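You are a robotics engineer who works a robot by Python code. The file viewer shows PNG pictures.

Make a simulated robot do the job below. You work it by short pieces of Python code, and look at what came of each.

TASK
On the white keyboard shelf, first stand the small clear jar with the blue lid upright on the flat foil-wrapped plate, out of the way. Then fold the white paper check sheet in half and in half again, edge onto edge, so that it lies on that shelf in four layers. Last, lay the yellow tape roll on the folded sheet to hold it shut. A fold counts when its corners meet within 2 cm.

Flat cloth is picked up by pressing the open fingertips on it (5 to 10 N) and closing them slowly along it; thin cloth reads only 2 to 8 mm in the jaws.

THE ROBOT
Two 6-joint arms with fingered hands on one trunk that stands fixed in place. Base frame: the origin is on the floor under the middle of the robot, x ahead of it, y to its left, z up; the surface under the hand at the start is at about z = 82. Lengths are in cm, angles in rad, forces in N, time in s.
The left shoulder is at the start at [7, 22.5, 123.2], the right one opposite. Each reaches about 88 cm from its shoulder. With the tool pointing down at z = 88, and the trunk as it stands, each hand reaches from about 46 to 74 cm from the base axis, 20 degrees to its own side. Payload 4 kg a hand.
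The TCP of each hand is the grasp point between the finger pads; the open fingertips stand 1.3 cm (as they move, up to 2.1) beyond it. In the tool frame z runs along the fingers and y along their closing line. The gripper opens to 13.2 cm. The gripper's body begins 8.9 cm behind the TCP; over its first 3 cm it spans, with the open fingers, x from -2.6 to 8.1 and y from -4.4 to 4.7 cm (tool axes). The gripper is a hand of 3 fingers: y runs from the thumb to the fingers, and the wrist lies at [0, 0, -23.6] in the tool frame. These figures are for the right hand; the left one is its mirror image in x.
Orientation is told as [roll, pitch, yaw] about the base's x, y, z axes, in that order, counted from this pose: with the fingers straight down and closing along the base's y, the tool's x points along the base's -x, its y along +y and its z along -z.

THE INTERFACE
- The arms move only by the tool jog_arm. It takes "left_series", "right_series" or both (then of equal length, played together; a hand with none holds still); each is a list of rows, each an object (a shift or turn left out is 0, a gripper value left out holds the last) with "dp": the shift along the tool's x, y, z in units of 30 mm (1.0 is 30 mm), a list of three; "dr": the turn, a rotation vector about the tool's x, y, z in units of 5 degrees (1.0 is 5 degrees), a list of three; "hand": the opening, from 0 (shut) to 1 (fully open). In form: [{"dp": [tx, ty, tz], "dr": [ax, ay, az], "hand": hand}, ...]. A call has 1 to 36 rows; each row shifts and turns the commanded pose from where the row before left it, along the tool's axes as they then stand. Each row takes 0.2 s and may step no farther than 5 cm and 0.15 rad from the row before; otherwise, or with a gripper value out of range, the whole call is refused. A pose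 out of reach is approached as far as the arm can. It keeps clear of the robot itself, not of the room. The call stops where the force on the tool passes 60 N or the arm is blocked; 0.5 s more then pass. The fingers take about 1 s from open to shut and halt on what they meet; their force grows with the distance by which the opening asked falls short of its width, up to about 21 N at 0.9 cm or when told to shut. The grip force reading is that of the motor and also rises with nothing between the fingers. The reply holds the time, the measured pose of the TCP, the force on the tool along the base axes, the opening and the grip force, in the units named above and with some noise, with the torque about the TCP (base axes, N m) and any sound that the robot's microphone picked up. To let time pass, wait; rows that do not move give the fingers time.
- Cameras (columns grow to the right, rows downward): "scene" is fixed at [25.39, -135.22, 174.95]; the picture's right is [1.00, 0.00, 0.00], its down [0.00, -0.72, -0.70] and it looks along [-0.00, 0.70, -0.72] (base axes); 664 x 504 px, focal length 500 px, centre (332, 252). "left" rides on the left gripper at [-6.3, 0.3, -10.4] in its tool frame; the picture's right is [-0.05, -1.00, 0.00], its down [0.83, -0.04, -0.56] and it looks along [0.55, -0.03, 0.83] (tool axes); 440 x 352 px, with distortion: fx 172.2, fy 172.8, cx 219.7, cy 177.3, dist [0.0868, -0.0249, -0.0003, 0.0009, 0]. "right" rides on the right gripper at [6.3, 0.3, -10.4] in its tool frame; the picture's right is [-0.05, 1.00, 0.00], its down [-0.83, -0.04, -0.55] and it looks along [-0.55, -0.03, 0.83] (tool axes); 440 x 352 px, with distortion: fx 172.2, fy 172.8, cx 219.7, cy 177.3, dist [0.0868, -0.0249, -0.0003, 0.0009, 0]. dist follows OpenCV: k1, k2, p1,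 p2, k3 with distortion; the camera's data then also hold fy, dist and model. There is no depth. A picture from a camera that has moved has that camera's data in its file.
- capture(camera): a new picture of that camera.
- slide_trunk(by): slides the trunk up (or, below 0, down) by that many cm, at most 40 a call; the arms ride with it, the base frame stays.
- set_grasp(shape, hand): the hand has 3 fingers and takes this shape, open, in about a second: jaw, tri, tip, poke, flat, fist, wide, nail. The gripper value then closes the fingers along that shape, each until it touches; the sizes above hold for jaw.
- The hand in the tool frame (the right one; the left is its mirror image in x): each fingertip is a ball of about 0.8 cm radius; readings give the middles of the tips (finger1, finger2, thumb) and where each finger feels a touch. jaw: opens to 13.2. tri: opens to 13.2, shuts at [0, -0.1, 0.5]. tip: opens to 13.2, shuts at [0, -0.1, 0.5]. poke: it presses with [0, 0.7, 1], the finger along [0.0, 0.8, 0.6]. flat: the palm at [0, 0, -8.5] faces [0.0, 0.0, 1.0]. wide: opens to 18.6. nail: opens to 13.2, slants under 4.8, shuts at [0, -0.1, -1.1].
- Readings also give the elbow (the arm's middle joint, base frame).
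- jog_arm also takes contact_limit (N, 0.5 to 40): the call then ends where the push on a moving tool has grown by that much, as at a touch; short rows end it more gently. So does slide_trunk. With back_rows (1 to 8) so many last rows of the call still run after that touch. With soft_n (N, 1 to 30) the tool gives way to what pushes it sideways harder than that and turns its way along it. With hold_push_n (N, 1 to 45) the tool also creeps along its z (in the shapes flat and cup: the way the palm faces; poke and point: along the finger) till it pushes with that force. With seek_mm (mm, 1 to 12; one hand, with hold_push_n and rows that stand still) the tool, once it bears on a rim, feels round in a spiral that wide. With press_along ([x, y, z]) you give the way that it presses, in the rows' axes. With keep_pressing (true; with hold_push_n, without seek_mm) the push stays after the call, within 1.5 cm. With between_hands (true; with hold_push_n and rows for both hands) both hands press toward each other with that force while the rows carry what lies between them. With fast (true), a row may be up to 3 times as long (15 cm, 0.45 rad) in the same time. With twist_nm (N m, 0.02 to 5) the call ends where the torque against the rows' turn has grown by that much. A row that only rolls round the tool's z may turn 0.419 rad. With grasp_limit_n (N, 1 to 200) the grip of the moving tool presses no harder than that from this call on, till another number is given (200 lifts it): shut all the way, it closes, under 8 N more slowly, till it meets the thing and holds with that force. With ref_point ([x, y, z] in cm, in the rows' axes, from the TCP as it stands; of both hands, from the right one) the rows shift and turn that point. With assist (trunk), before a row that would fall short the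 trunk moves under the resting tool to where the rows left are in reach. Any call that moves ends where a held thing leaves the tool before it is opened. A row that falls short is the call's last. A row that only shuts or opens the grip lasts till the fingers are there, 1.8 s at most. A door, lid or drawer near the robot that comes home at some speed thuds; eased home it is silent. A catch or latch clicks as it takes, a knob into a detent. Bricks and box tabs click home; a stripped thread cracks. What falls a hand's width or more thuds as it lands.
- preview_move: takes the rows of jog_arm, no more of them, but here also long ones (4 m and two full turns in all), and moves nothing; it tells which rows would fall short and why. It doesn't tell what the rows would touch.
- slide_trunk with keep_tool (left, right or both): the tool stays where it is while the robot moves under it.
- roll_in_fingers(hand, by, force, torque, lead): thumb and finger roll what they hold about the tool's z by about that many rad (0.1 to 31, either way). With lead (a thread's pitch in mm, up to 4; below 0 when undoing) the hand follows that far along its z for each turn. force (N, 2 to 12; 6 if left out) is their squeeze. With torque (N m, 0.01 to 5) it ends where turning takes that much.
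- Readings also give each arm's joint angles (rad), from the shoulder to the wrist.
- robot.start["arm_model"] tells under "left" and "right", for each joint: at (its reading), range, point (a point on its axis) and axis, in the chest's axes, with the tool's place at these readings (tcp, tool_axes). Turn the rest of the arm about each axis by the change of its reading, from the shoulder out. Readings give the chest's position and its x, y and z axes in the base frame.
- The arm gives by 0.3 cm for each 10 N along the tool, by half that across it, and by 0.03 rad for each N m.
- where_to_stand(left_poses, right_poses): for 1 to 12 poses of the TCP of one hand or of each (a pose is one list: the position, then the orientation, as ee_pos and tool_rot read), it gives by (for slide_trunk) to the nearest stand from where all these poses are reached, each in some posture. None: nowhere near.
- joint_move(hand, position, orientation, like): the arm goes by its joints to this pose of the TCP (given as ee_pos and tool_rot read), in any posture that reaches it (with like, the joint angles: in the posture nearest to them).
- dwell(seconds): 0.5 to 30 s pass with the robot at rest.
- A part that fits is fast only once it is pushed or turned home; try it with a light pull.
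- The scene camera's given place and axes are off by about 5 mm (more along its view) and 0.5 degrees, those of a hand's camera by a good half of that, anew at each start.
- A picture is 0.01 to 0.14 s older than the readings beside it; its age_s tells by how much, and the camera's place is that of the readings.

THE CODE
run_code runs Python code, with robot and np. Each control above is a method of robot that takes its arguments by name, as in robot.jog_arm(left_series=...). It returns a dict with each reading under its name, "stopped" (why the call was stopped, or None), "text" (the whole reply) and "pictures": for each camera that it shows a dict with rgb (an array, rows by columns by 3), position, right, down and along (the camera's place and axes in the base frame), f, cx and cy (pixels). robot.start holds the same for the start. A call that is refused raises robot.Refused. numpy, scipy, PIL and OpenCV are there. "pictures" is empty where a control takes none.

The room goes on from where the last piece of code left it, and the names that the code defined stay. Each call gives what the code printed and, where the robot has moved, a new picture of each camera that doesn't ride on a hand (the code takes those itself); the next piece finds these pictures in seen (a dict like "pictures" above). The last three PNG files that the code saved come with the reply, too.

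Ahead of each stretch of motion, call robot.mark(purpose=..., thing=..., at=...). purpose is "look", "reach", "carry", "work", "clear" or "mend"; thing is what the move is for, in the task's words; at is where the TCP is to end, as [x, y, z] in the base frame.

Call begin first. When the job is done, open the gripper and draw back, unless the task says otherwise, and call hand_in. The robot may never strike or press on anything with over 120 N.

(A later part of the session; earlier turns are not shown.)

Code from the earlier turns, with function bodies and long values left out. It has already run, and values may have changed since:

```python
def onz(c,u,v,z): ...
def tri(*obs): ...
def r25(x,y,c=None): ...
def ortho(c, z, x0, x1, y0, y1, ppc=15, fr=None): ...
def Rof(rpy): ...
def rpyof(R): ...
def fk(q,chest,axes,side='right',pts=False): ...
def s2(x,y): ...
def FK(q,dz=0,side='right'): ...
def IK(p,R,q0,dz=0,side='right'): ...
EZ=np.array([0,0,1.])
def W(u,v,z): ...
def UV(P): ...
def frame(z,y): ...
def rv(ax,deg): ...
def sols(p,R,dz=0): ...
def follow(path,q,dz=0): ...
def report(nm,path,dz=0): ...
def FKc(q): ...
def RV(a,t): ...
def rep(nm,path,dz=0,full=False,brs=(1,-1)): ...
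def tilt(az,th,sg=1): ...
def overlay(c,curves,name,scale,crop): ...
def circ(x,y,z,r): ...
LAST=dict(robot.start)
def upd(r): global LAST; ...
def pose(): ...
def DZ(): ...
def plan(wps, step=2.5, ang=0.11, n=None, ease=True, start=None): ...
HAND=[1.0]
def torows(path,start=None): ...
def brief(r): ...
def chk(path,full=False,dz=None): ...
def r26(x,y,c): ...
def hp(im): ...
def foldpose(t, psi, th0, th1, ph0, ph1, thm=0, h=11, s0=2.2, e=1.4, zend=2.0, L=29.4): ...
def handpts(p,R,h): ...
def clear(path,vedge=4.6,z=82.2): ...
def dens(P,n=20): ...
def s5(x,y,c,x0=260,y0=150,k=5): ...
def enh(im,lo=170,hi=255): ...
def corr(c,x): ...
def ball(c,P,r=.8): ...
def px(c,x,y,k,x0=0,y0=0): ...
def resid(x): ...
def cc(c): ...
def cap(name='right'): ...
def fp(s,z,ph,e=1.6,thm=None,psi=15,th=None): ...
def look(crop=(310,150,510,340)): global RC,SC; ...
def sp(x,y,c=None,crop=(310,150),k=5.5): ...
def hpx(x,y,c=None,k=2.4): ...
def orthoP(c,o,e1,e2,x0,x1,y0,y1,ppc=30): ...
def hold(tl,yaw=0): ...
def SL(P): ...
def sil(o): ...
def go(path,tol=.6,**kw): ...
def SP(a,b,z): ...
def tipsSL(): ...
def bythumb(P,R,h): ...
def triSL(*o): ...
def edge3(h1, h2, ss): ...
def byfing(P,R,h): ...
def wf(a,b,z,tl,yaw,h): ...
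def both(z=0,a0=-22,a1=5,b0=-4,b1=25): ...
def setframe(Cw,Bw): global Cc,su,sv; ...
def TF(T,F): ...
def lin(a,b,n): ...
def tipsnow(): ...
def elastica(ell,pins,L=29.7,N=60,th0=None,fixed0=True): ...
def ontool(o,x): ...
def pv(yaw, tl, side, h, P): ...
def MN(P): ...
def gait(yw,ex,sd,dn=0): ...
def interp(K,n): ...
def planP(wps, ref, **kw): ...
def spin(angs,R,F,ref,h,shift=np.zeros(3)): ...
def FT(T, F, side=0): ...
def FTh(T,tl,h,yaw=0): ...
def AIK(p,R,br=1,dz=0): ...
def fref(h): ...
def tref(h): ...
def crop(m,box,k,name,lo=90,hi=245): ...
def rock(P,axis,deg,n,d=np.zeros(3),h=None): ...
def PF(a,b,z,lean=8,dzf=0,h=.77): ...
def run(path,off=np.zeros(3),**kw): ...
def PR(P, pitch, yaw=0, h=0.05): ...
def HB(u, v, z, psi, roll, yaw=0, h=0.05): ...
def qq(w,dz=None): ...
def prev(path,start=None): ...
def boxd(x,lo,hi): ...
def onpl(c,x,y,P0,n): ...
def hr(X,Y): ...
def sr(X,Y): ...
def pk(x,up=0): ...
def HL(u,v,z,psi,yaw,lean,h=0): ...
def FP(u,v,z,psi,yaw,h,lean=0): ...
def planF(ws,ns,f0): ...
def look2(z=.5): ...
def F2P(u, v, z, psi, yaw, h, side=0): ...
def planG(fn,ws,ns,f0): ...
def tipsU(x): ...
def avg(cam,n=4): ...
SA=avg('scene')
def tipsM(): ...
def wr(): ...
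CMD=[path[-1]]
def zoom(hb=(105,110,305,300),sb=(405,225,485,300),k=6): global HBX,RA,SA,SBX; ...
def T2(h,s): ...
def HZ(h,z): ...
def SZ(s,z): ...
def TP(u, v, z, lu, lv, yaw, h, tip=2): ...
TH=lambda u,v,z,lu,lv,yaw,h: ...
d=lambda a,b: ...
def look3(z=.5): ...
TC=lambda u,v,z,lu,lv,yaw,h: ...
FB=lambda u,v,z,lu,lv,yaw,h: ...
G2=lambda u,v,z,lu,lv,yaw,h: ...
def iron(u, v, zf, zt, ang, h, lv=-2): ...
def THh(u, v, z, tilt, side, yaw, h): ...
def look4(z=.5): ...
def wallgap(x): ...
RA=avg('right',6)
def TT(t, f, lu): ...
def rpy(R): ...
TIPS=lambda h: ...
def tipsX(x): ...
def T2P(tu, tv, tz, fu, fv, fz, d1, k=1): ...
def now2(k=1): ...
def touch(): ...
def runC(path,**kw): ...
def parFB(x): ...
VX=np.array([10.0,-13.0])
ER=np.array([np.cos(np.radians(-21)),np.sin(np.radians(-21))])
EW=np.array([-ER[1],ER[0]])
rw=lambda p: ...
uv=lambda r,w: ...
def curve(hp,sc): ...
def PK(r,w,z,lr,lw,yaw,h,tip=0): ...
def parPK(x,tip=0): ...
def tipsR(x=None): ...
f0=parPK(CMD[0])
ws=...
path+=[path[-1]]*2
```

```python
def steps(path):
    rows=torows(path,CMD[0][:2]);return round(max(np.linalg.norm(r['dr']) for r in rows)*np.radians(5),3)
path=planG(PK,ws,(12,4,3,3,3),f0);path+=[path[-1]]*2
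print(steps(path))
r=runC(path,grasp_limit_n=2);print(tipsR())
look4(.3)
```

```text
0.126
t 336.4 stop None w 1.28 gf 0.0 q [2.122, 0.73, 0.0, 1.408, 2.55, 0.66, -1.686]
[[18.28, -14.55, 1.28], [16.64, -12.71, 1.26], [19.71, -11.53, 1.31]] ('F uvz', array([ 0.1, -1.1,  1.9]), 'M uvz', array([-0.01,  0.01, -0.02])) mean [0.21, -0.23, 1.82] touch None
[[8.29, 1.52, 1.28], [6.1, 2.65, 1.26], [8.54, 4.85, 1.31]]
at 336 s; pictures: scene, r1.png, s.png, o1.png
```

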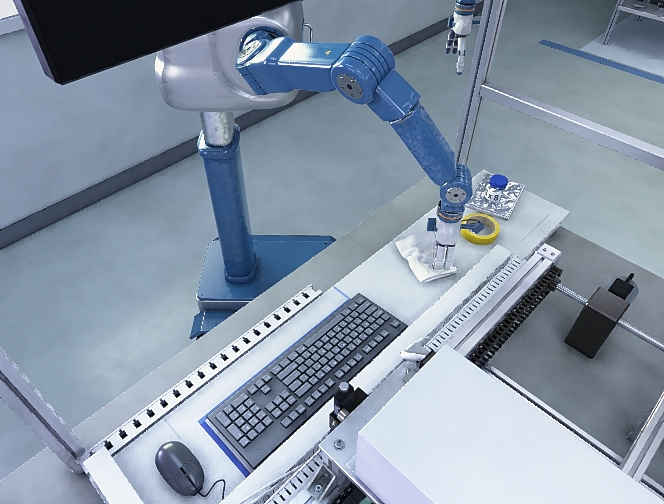

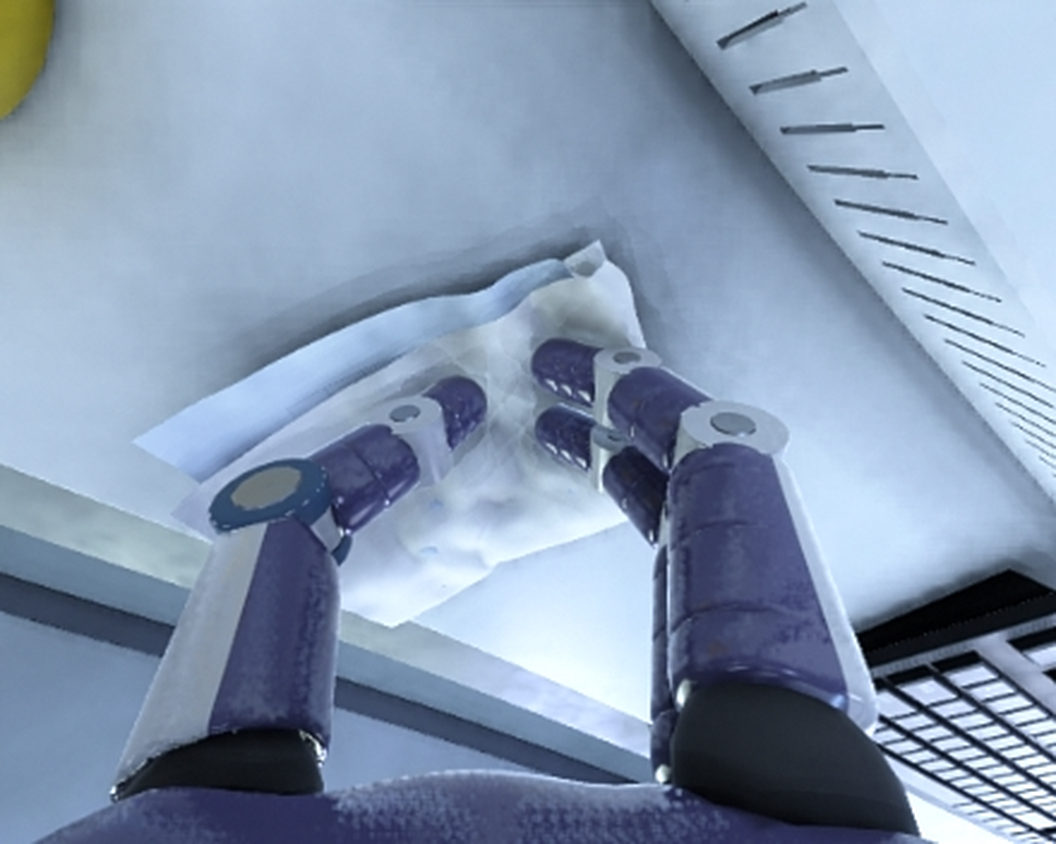

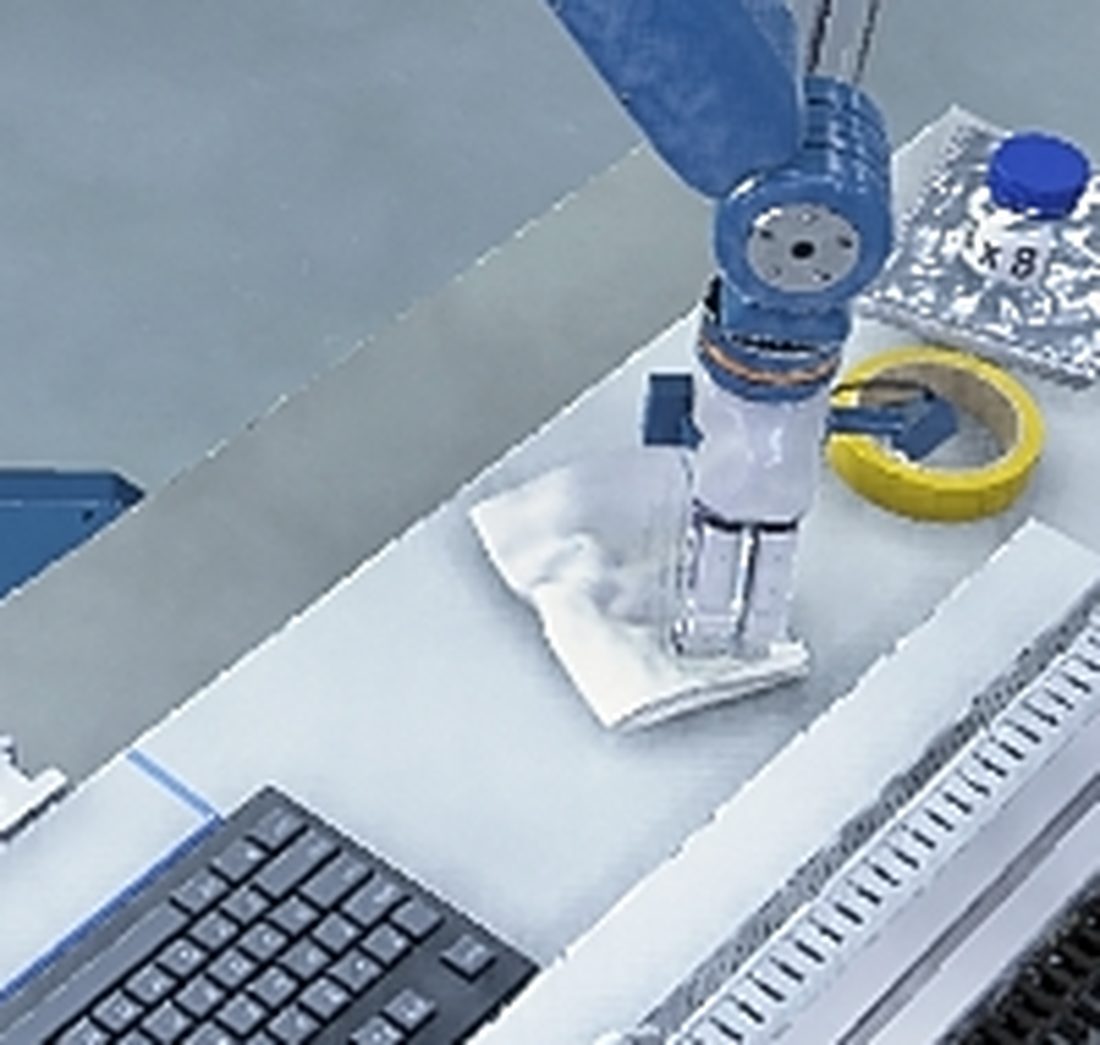

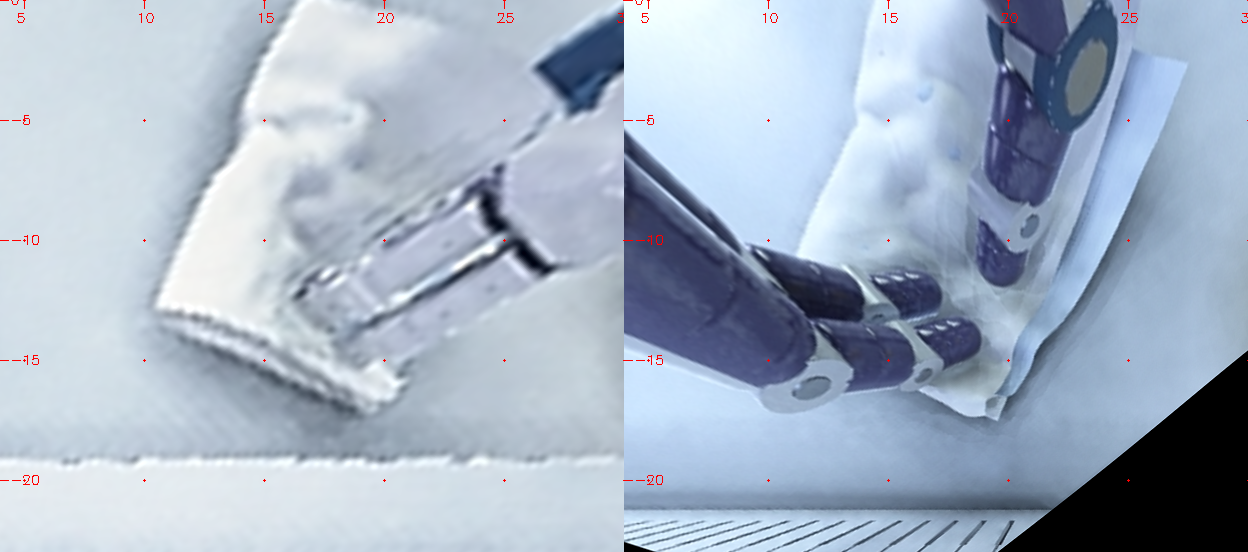

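```python
zoom(hb=(45,90,285,270),sb=(388,222,463,290),k=5)
crop(RA['m'],(45,90,285,270),5,'c1.png',90,235)
```

```text
at 336 s; pictures: c2.png, c1.png
```

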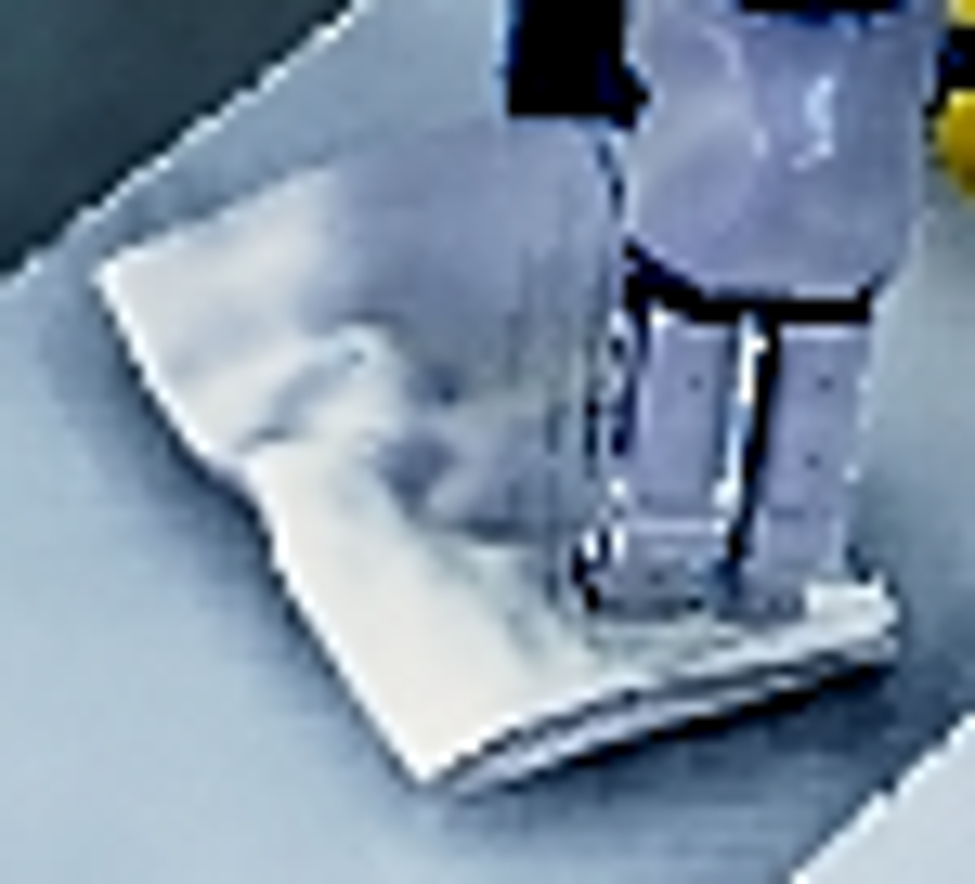

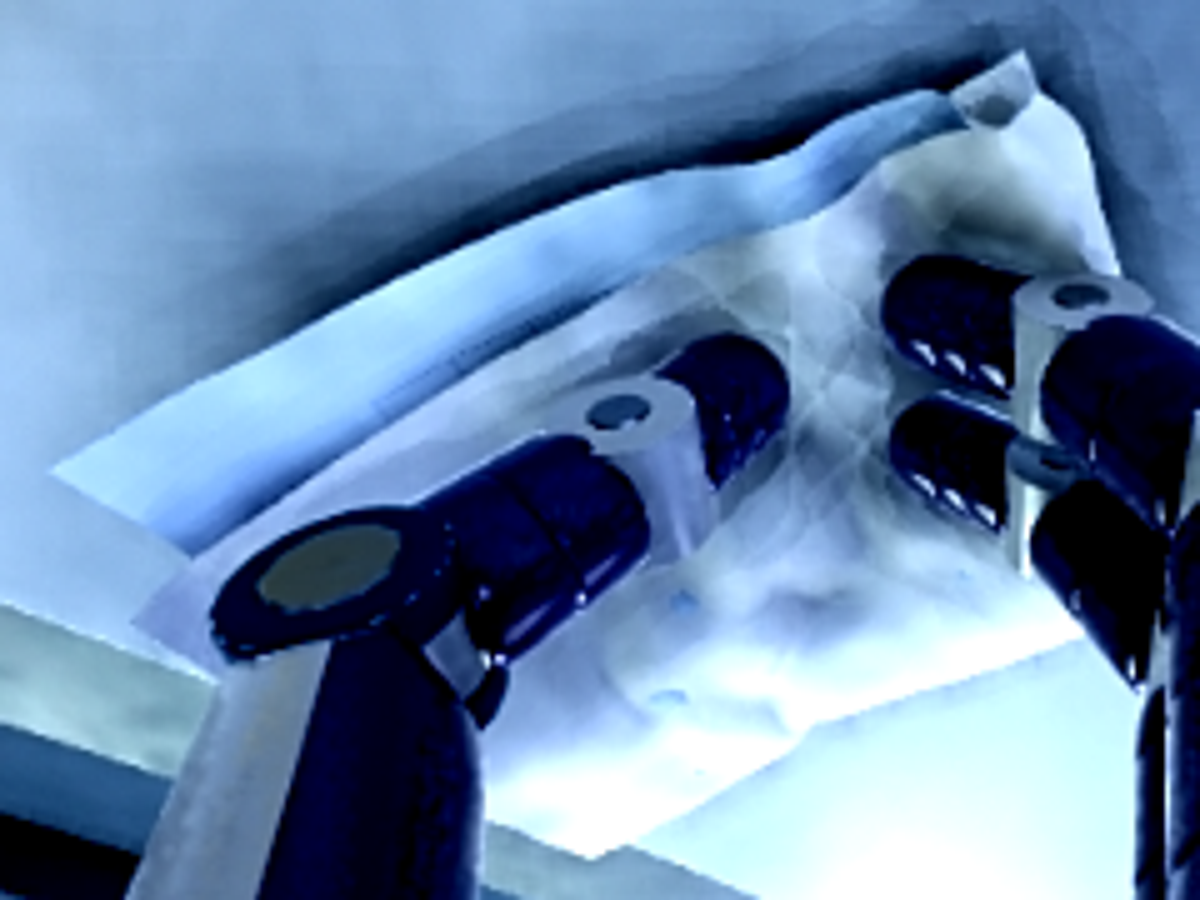

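```python
HR=lambda p,z:rw(np.r_[UV(onz(*px(RA,p[0],p[1],HBX[2],HBX[0],HBX[1]),82.15+z))[:2]]).tolist()
for z in (.8,1.5,2.5):
    print(z,'L3',[HR(p,z) for p in [(52,470),(215,372),(400,275),(560,203),(680,170),(770,158),(860,110),(935,90),(1022,50)]])
    print(z,'L4',[HR(p,z) for p in [(130,622),(195,555),(380,428),(560,322),(690,255),(810,215),(890,158),(965,125)]])
    print(z,'rim',[HR(p,z) for p in [(1040,90),(1080,125),(1100,200),(1120,275)]])
print('kink',rw(SZ((100,268),.6)),'vertex',rw(SZ((425,785),.8)))
```

```text
0.8 L3 [[12.6, 15.2], [12.6, 11.6], [12.4, 8.1], [12.0, 5.4], [11.6, 3.8], [11.1, 2.6], [11.1, 1.3], [10.8, 0.4], [10.6, -0.8]]
0.8 L4 [[9.9, 17.2], [10.4, 14.9], [10.7, 10.3], [10.7, 6.7], [10.6, 4.4], [10.2, 2.6], [10.3, 1.3], [10.2, 0.2]]
0.8 rim [[10.1, -0.8], [9.5, -1.0], [8.4, -0.9], [7.3, -0.8]]
1.5 L3 [[12.7, 14.3], [12.6, 10.9], [12.4, 7.6], [12.1, 5.1], [11.7, 3.5], [11.3, 2.5], [11.2, 1.2], [10.9, 0.3], [10.8, -0.7]]
1.5 L4 [[10.1, 16.2], [10.6, 14.0], [10.8, 9.7], [10.9, 6.2], [10.8, 4.1], [10.4, 2.4], [10.5, 1.2], [10.4, 0.2]]
1.5 rim [[10.3, -0.7], [9.7, -1.0], [8.7, -0.9], [7.6, -0.7]]
2.5 L3 [[12.7, 13.0], [12.7, 9.8], [12.5, 6.9], [12.2, 4.6], [11.9, 3.2], [11.5, 2.2], [11.4, 1.1], [11.2, 0.3], [11.0, -0.7]]
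2.5 L4 [[10.4, 14.7], [10.8, 12.7], [11.1, 8.8], [11.1, 5.6], [11.0, 3.7], [10.7, 2.2], [10.8, 1.0], [10.7, 0.2]]
2.5 rim [[10.6, -0.7], [10.0, -0.9], [9.1, -0.8], [8.1, -0.7]]
kink [ 1.4 14.6] vertex [ 0.1 -0.1]
at 336 s; pictures: none, as the robot has not moved
```

```python
def R2P(tr,tw,tz,fr,fw,fz,d1,k=0):
    t=uv(tr,tw);f=uv(fr,fw);return T2P(t[0],t[1],tz,f[0],f[1],fz,d1,k)
def nowR(k=0):
    T=np.array(tipsR(CMD[0]));T[:,2]=tipsX(CMD[0])[:,2];return (*T[2],*T[k],T[1-k,2]-T[k,2])
a=nowR();print(np.round(a,2))
hh=CMD[0][2]
p1=[(p,R,hh) for p,R,h in planG(R2P,[(a[0],a[1],1.3,a[3],a[4],.78,-.05)],(2,),a)]
b=(a[0],a[1],1.3,a[3],a[4],.78,-.05)
p2=[R2P(*(np.array(b)+(np.array((11.75,11.1,1.15,a[3],a[4],.78,-.05))-b)*i/12)) for i in range(1,13)]
path=p1+p2+[p2[-1]]*2
print([round(x[2],3) for x in path],T2P.x,steps(path),min(wallgap(x) for x in path))
r=runC(path,grasp_limit_n=3);print(tipsR())
look4(.3)
```

```text
[8.54 4.76 1.25 8.25 1.5  1.15 0.  ]
[np.float64(0.1), np.float64(0.1), np.float64(0.147), np.float64(0.192), np.float64(0.236), np.float64(0.281), np.float64(0.325), np.float64(0.37), np.float64(0.415), np.float64(0.46), np.float64(0.504), np.float64(0.549), np.float64(0.594), np.float64(0.639), np.float64(0.639), np.float64(0.639)] [ -2.02  -0.24 132.08   0.64] 0.074 3.5
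t 340.1 stop None w 8.63 gf 2.6 q [2.14, 0.677, 0.0, 1.504, 2.519, 0.588, -1.587]
[[18.42, -14.28, 0.98], [16.23, -13.0, 0.96], [24.66, -6.83, 1.06]] ('F uvz', array([-0.6,  0.2,  2.2]), 'M uvz', array([-0.04,  0.09,  0.02])) mean [0.13, 0.11, 2.42] touch None
[[8.32, 1.82, 0.98], [5.82, 2.23, 0.96], [11.48, 11.01, 1.06]]
at 340 s; pictures: scene, r1.png, s.png, o1.png
```

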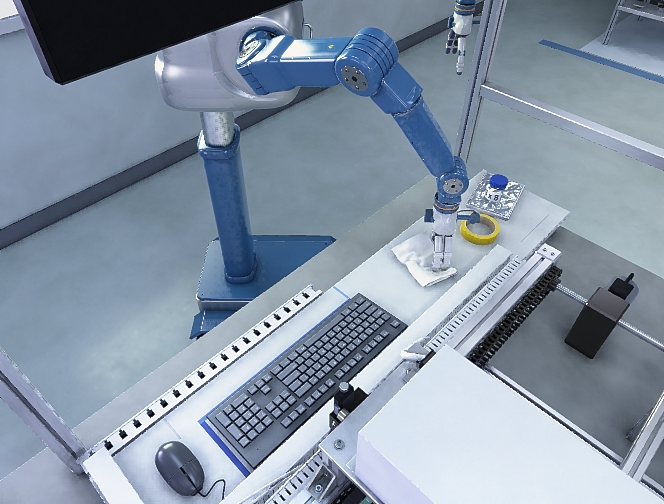

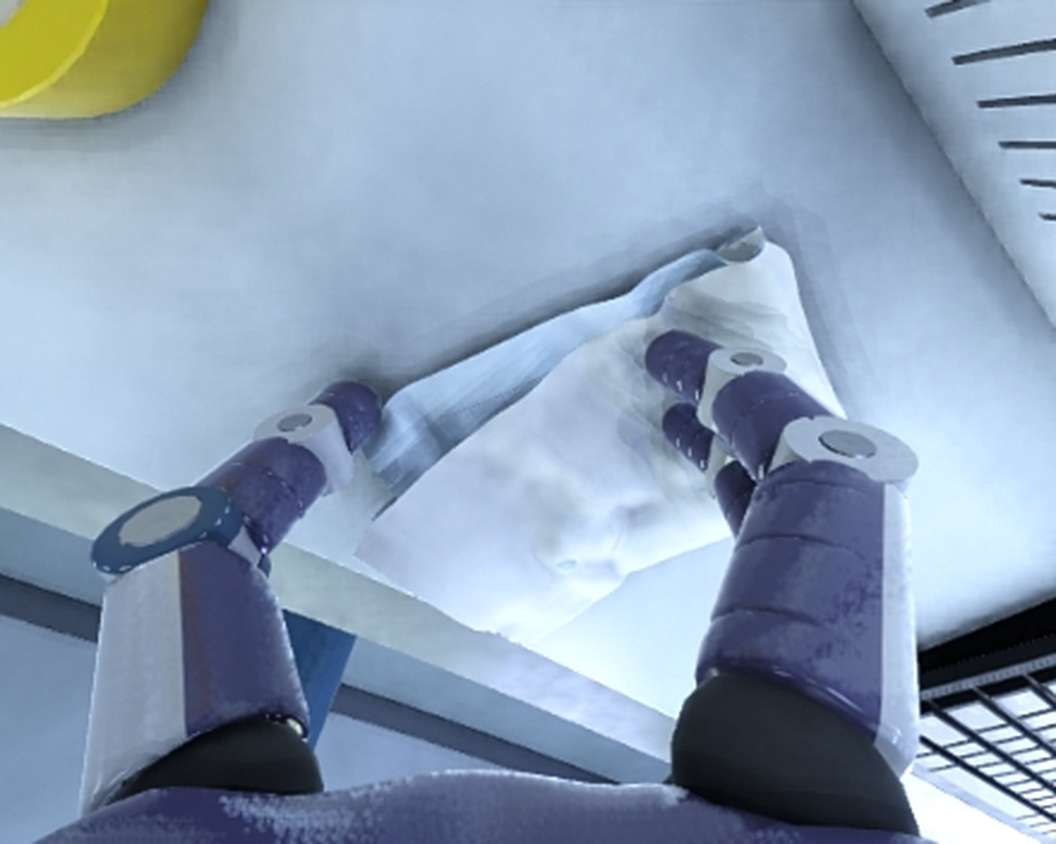

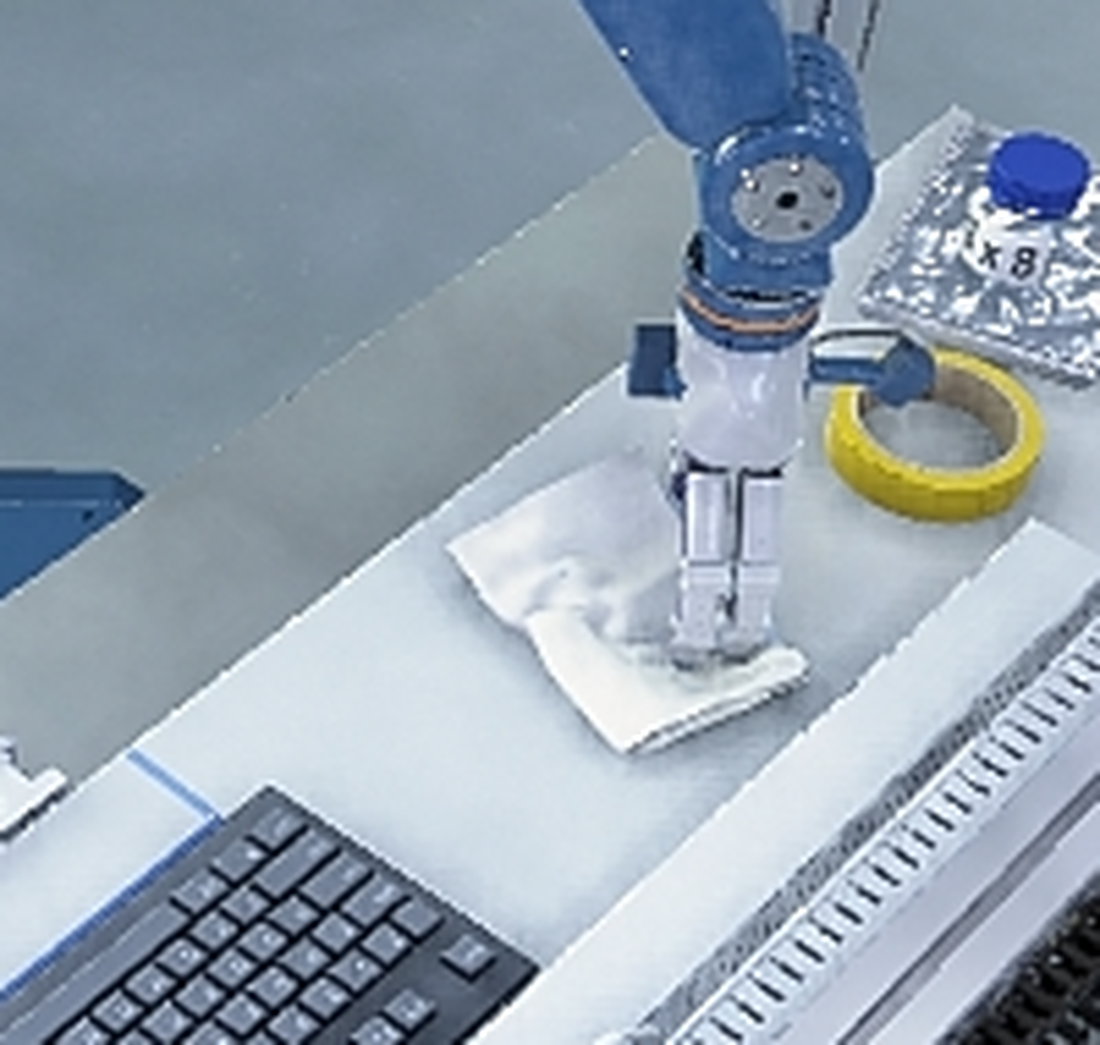

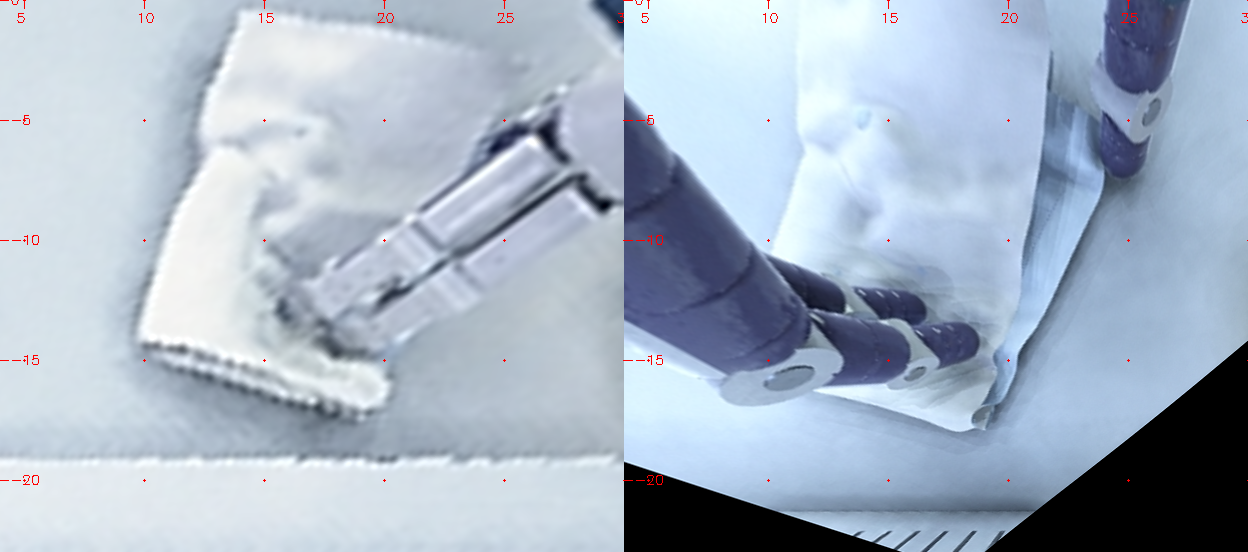

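```python
zoom(hb=(115,130,245,275),sb=(385,222,460,292),k=7)
crop(RA['m'],(115,130,245,275),7,'c1.png',80,235)
print(LAST['right_fingertips'])
```

```text
[[1.24, 4.72, 0.51], [-1.18, 5.49, 0.5], [-0.09, -4.9, 0.38]]
at 340 s; pictures: c2.png, c1.png
```

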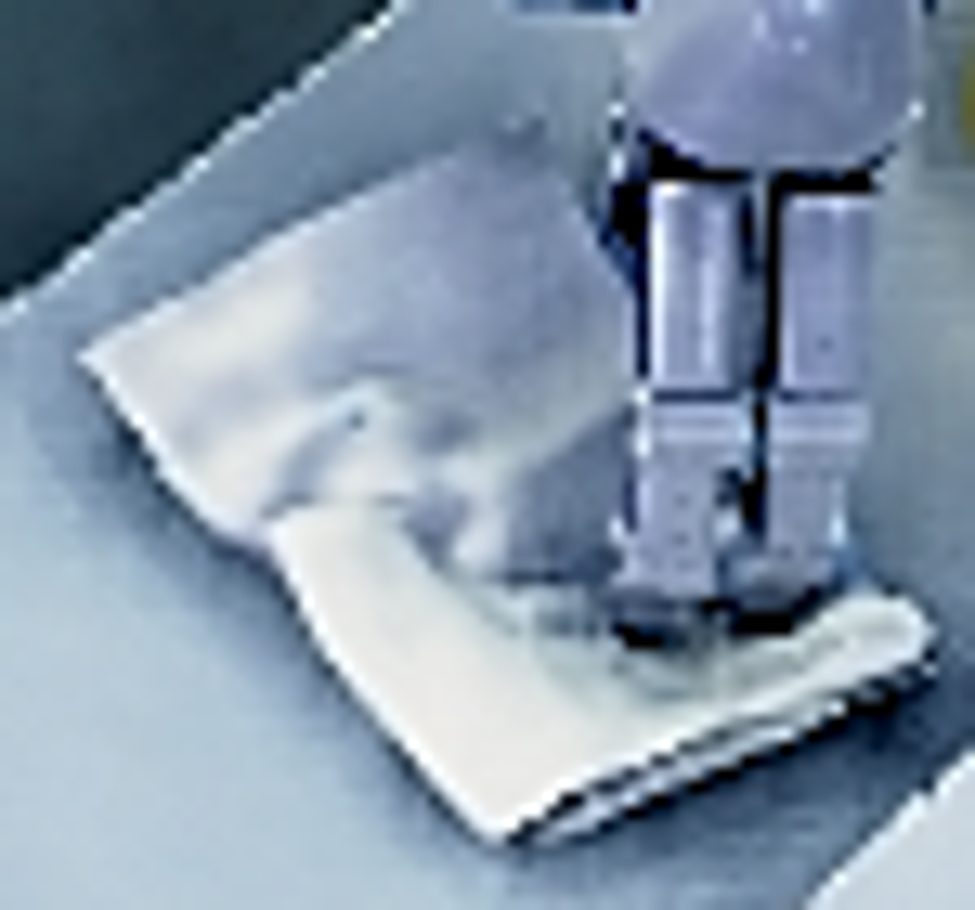

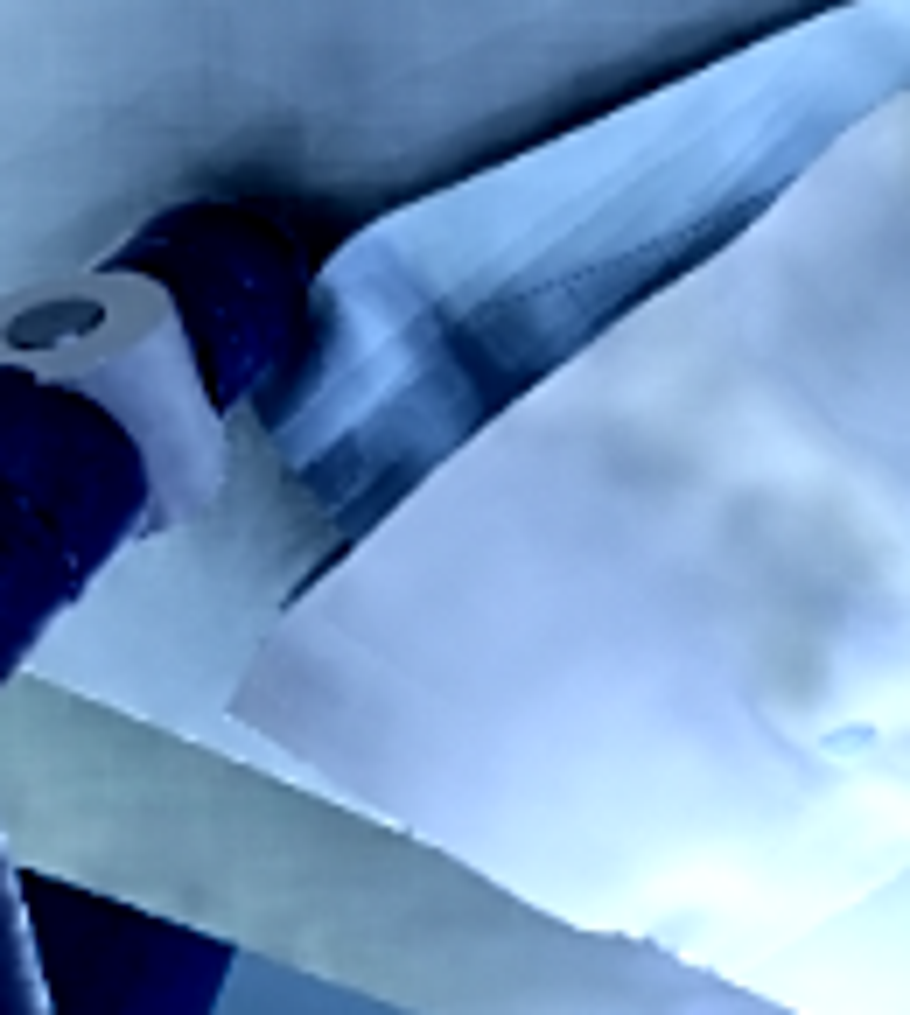

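```python
a=np.array(nowR());print(a.round(2))
hh=CMD[0][2];dirv=(a[:2]-[7.17,2.05]);dirv/=np.linalg.norm(dirv)
b=a.copy();b[5]=.45
c=b.copy();c[2]=4.0;c[:2]-=dirv*.37
d=c.copy();d[:2]-=dirv*1.7
p1=[(p,R,hh) for p,R,h in planG(R2P,[b,c],(2,4),a)]
p2=[R2P(*(c+(d-c)*i/4)) for i in range(1,5)]
path=p1+p2+[p2[-1]]*2
print([round(float(x[2]),3) for x in path],T2P.x,steps(path),min(wallgap(x) for x in path))
r=runC(path,grasp_limit_n=6);print(tipsR(),LAST['right_fingertips'])
look4(.3)
```

```text
[11.75 11.1   1.15  8.25  1.5   0.78 -0.05]
[0.639, 0.639, 0.639, 0.639, 0.639, 0.639, 0.627, 0.597, 0.567, 0.538, 0.538, 0.538] [-18.14 -14.61 131.82   0.54] 0.108 3.76
t 341.3 stop None w 8.3 gf 1.0 q [2.143, 0.74, 0.0, 1.449, 2.712, 0.642, -1.812]
[[18.22, -14.29, 0.87], [16.18, -12.92, 0.89], [24.53, -6.87, 2.16]] ('F uvz', array([ 0. , -0.7,  7.1]), 'M uvz', array([-0.21,  0.35,  0.02])) mean None touch None
[[8.14, 1.74, 0.87], [5.74, 2.29, 0.89], [11.37, 10.93, 2.16]] [[1.19, 4.84, 0.57], [-1.19, 5.43, 0.42], [-0.09, -4.9, 0.38]]
at 341 s; pictures: scene, r1.png, s.png, o1.png
```

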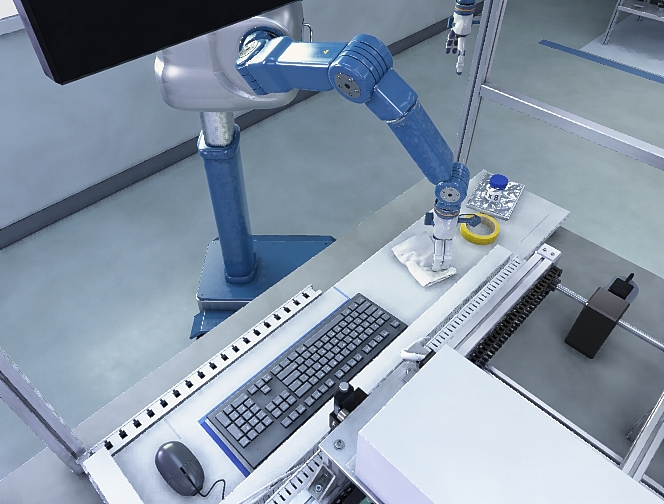

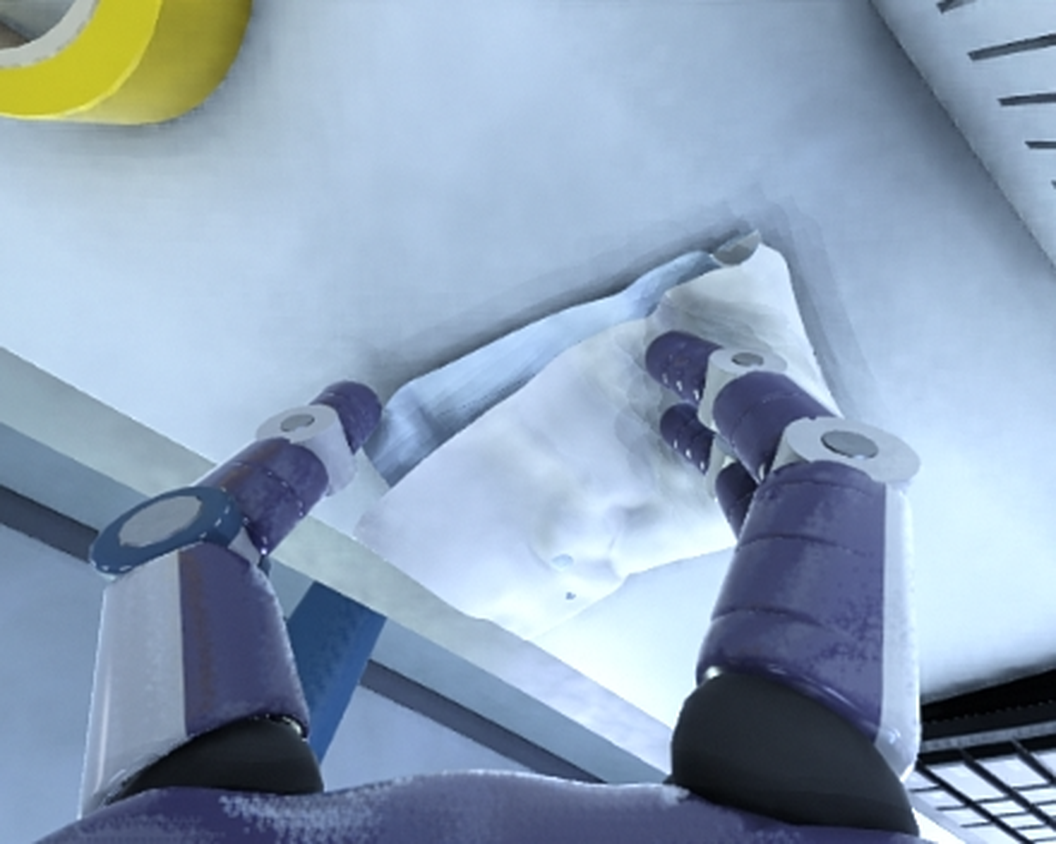

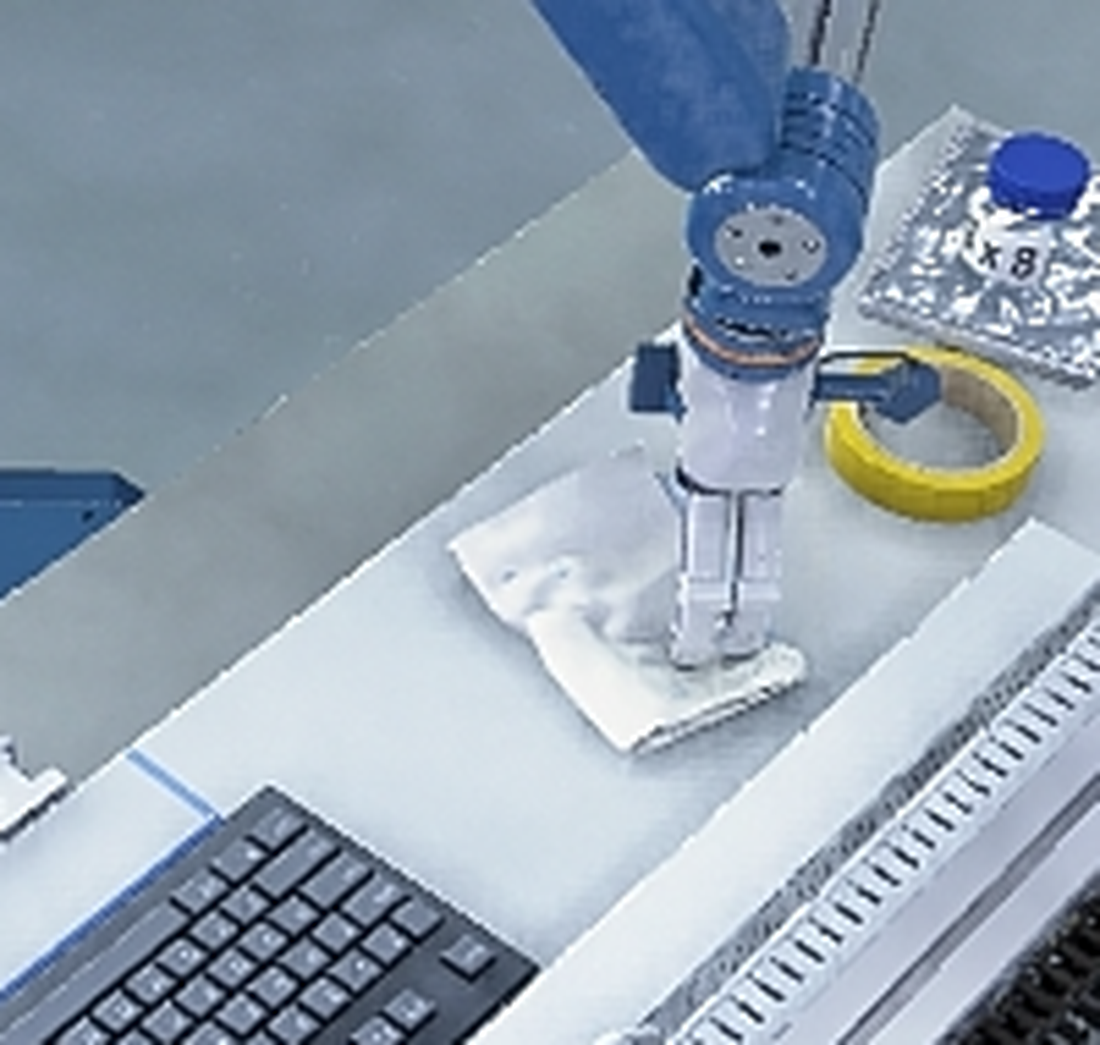

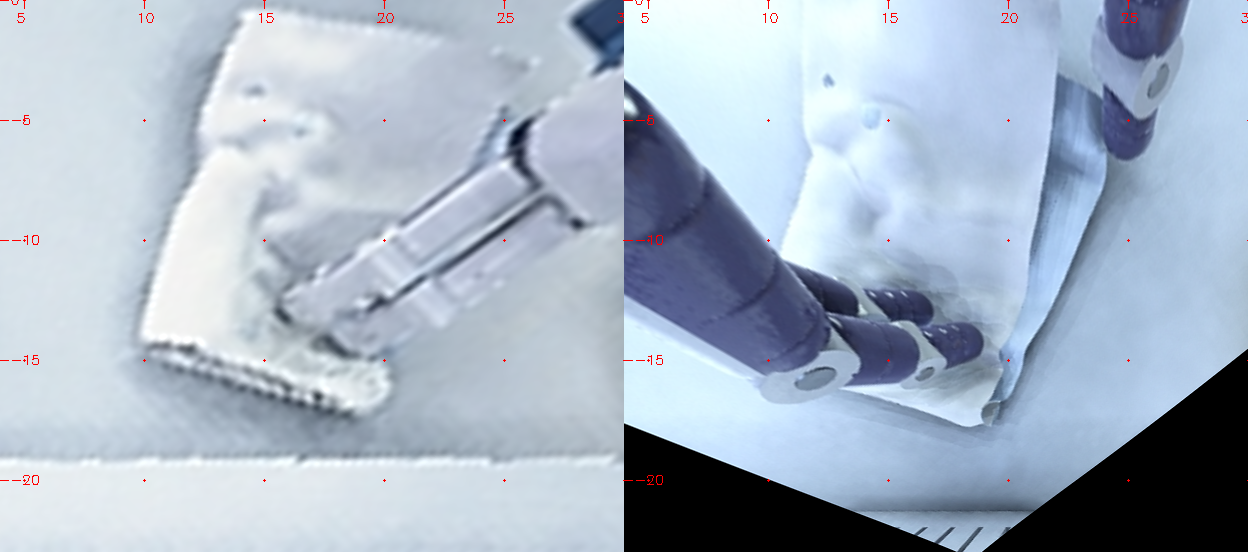

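```python
print(r['text'][r['text'].find('right_ee_pos'):]);print({k:v for k,v in r.items() if k not in('text','pictures') and not k.startswith('left')}.keys())
chk(path,True)
```

```text
right_ee_pos: [52.43, -46.12, 84.12]
right_tool_rot: [-0.117, 0.024, 3.087]
right_force: [0.5, -0.5, 7.1]
right_moment: [-0.4, 0.1, 0.02]
right_gripper_width: 8.3
right_grasp_force: 1.0
right_shape: jaw
right_fingertips: [[1.19, 4.84, 0.57], [-1.19, 5.43, 0.42], [-0.09, -4.9, 0.38]]
right_joint angles: [2.143, 0.74, 0.0, 1.449, 2.712, 0.642, -1.812]
right_elbow: [28.96, -44.5, 132.11]
right hand out of reach, approached as far as the arm can: row 5 (row 5: joint 4 at its end (1 is at the shoulder); short by 0.4 cm and 0.07 rad)
right joints allow a turn about the tool's z of: [4.887, -1.047]
trunk travel left (down, up): [-74.9, 9.1]
chest position: [2.13, -0.0, 121.6]
chest axes: [[0.9998, 0.0, -0.0184], [0.0, 1.0, 0.0], [0.0184, 0.0, 0.9998]]
dict_keys(['stopped', 'time', 'right_ee_pos', 'right_tool_rot', 'right_force', 'right_moment', 'right_gripper_width', 'right_grasp_force', 'right_shape', 'right_fingertips', 'right_joint angles', 'right_elbow', 'right hand out of reach, approached as far as the arm can', "right joints allow a turn about the tool's z of", 'trunk travel left (down, up)', 'chest position', 'chest axes'])
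[[  2.13   0.7    1.47   2.62   0.6   -1.7    0.24   8.5    6.21 131.54]
 [  2.13   0.71   1.47   2.64   0.6   -1.73   0.22   8.41   6.17 131.42]
 [  2.13   0.72   1.45   2.68   0.62  -1.77   0.18   8.09   6.12 131.31]
 [  2.12   0.74   1.42   2.78   0.66  -1.88   0.08   7.32   6.   130.95]
 [  2.11   0.78   1.36   2.91   0.73  -2.02  -0.05   6.44   5.81 130.3 ]
 [  2.08   0.8    1.28   3.06   0.84  -2.16  -0.2    5.76   5.58 129.32]
 [  2.07   0.81   1.26   3.08   0.86  -2.18  -0.22   5.69   5.51 129.06]
 [  2.06   0.81   1.24   3.1    0.88  -2.21  -0.24   5.64   5.45 128.76]
 [  2.04   0.81   1.22   3.13   0.9   -2.23  -0.27   5.6    5.38 128.44]
 [  2.03   0.82   1.2   -3.12   0.93  -2.26  -0.26   5.58   5.3  128.08]
 [  2.03   0.82   1.2   -3.12   0.93  -2.26  -0.26   5.58   5.3  128.08]
 [  2.03   0.82   1.2   -3.12   0.93  -2.26  -0.26   5.58   5.3  128.08]]
rows 12 margin -0.27@8 top elbow uvz [  8.5    6.21 131.54] end q [ 2.03  0.82  1.2  -3.12  0.93 -2.26]
at 341 s; pictures: none, as the robot has not moved
```

```python
def margin(x):
    o=AIK(x[0],x[1],1,DZ());return round(float(o[1]),2),round(float(o[0][3]),2)
for lu in (0,-8,-16,-24,-32):
    print(lu,[(lv,margin(TP(18.25,-14.5,.5,lu,lv,132,.6,0)),tipsX(TP(18.25,-14.5,.5,lu,lv,132,.6,0))[1:,2].round(1).tolist()) for lv in (-8,-4,0,6)])
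print(np.round(parFB((*pose(),.63)),2))
```

```text
0 [(-8, (0.05, 2.81), [0.8, 1.6]), (-4, (0.16, 2.7), [0.6, 1.1]), (0, (0.3, 2.57), [0.5, 0.6]), (6, (0.57, 2.29), [0.3, -0.2])]
-8 [(-8, (-0.02, 2.88), [0.5, 2.5]), (-4, (0.1, 2.77), [0.4, 2.0]), (0, (0.24, 2.62), [0.3, 1.5]), (6, (0.55, 2.31), [0.1, 0.7])]
-16 [(-8, (-0.11, 2.97), [0.3, 3.3]), (-4, (0.01, 2.85), [0.2, 2.9]), (0, (0.15, 2.71), [0.0, 2.3]), (6, (0.47, 2.39), [-0.1, 1.6])]
-24 [(-8, (-0.22, 3.08), [0.1, 4.2]), (-4, (-0.11, 2.97), [-0.0, 3.7]), (0, (0.03, 2.84), [-0.2, 3.2]), (6, (0.33, 2.53), [-0.3, 2.4])]
-32 [(-8, (-0.2, -3.06), [-0.1, 4.9]), (-4, (-0.26, 3.13), [-0.2, 4.4]), (0, (-0.14, 3.0), [-0.4, 3.9]), (6, (0.13, 2.73), [-0.5, 3.2])]
[ 20.94 -10.22   1.97  -5.91  -3.46 131.95   0.63]
at 341 s; pictures: none, as the robot has not moved
```

```python
def runC(path,**kw):
    m=min(margin(x)[0] for x in path)
    if m<.03 or steps(path)>.148: raise Exception('margin %.2f step %.3f'%(m,steps(path)))
    r=upd(robot.jog_arm(right_series=torows(path,CMD[0][:2]),**kw));HAND[0]=path[-1][2];CMD[0]=path[-1]
    short=[v for k,v in r.items() if 'out of reach' in k]
    if r['stopped'] or short: CMD[0]=(*pose(),path[-1][2]);print('SHORT',short)
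    print('t',r['time'],'stop',r['stopped'],'w',r['right_gripper_width'],'gf',r['right_grasp_force'],'q',r['right_joint angles'])
    print(tipsM(),wr(),'mean',r.get('right_mean force'),'touch',touch());return r
p,R=pose();CMD[0]=(p-[0,0,.4],R,.639);print(tipsX(CMD[0]).round(2))
def turn(x,c0,c1,ang,s):
    Q=rv(EZ,ang*s);C0=W(*c0,82.15);C=W(*(np.array(c0)+(np.array(c1)-c0)*s),82.15)
    return (C+Q@(x[0]-C0),Q@x[1],x[2])
X0=CMD[0];ss=np.r_[.03,.09,np.linspace(.17,.93,10),.98,1]
full=[turn(X0,(17.5,-9.3),(16.8,-9.3),-74.5,s) for s in ss]
chk(full);print([wallgap(x) for x in full],steps(full),tipsX(full[-1]).round(1))
robot.mark(purpose='work',thing='white paper check sheet',at=full[-1][0].round(1).tolist())
r=runC(full[:3]);print(tipsX(CMD[0]).round(2),np.round(parFB(CMD[0]),1),np.round(parFB((*pose(),.639)),1))
```

```text
[[ 18.1  -14.43   0.5 ]
 [ 16.48 -12.61   0.44]
 [ 24.77  -6.78   1.75]]
rows 14 margin 0.15@0 top elbow uvz [  7.22   6.07 131.2 ] end q [ 2.21  0.88  1.52  2.33  0.54 -0.3 ]
[4.74, 4.82, 4.97, 5.19, 5.46, 5.8, 6.2, 6.65, 6.67, 5.88, 5.13, 4.45, 4.09, 3.95] 0.11 [[ 12.  -11.3   0.5]
 [ 13.3  -9.2   0.4]
 [ 21.2 -15.6   1.8]]
SHORT []
t 342.6 stop stopped in row 3 (right hand): the held thing left the tool; the commanded pose is now the measured one w 8.39 gf 0.0 q [2.149, 0.754, 0.0, 1.445, 2.698, 0.63, -1.635]
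[[17.27, -14.7, 0.83], [15.81, -12.68, 0.95], [25.12, -8.33, 2.14]] ('F uvz', array([-0.4,  0.2,  3.4]), 'M uvz', array([-0.03,  0.13, -0.01])) mean None touch None
[[ 17.21 -14.69   0.88]
 [ 15.93 -12.61   0.82]
 [ 25.14  -8.36   2.15]] [ 20.8 -11.1   2.   -6.5  -2.4 121.6   0.6] [ 20.8 -11.1   2.   -6.5  -2.4 121.6   0.6]
at 343 s; pictures: scene
```

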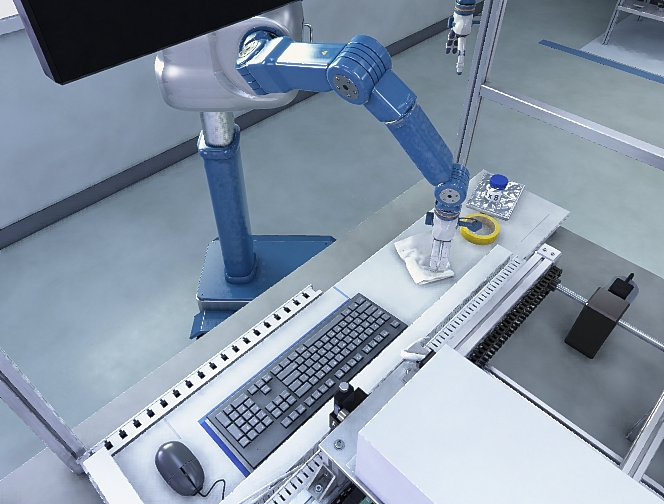

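```python
p,R=CMD[0][:2];X1=(p-[0,0,.4],R,.639)
ss=np.r_[0,.04,np.linspace(.13,.93,9),.98,1,1]
path=[turn(X1,(17.4,-9.3),(16.8,-9.3),-64,s) for s in ss]
r=runC(path,grasp_limit_n=6)
look4(.3)
```

```text
t 345.9 stop None w 8.57 gf 0.2 q [2.213, 0.871, 0.0, 1.503, 2.358, 0.567, -0.326]
[[11.98, -11.37, 0.86], [13.33, -9.33, 0.72], [21.26, -15.7, 1.92]] ('F uvz', array([ 0.9, -1.8,  9.5]), 'M uvz', array([0.3 , 0.3 , 0.03])) mean None touch None
at 346 s; pictures: scene, r1.png, s.png, o1.png
```

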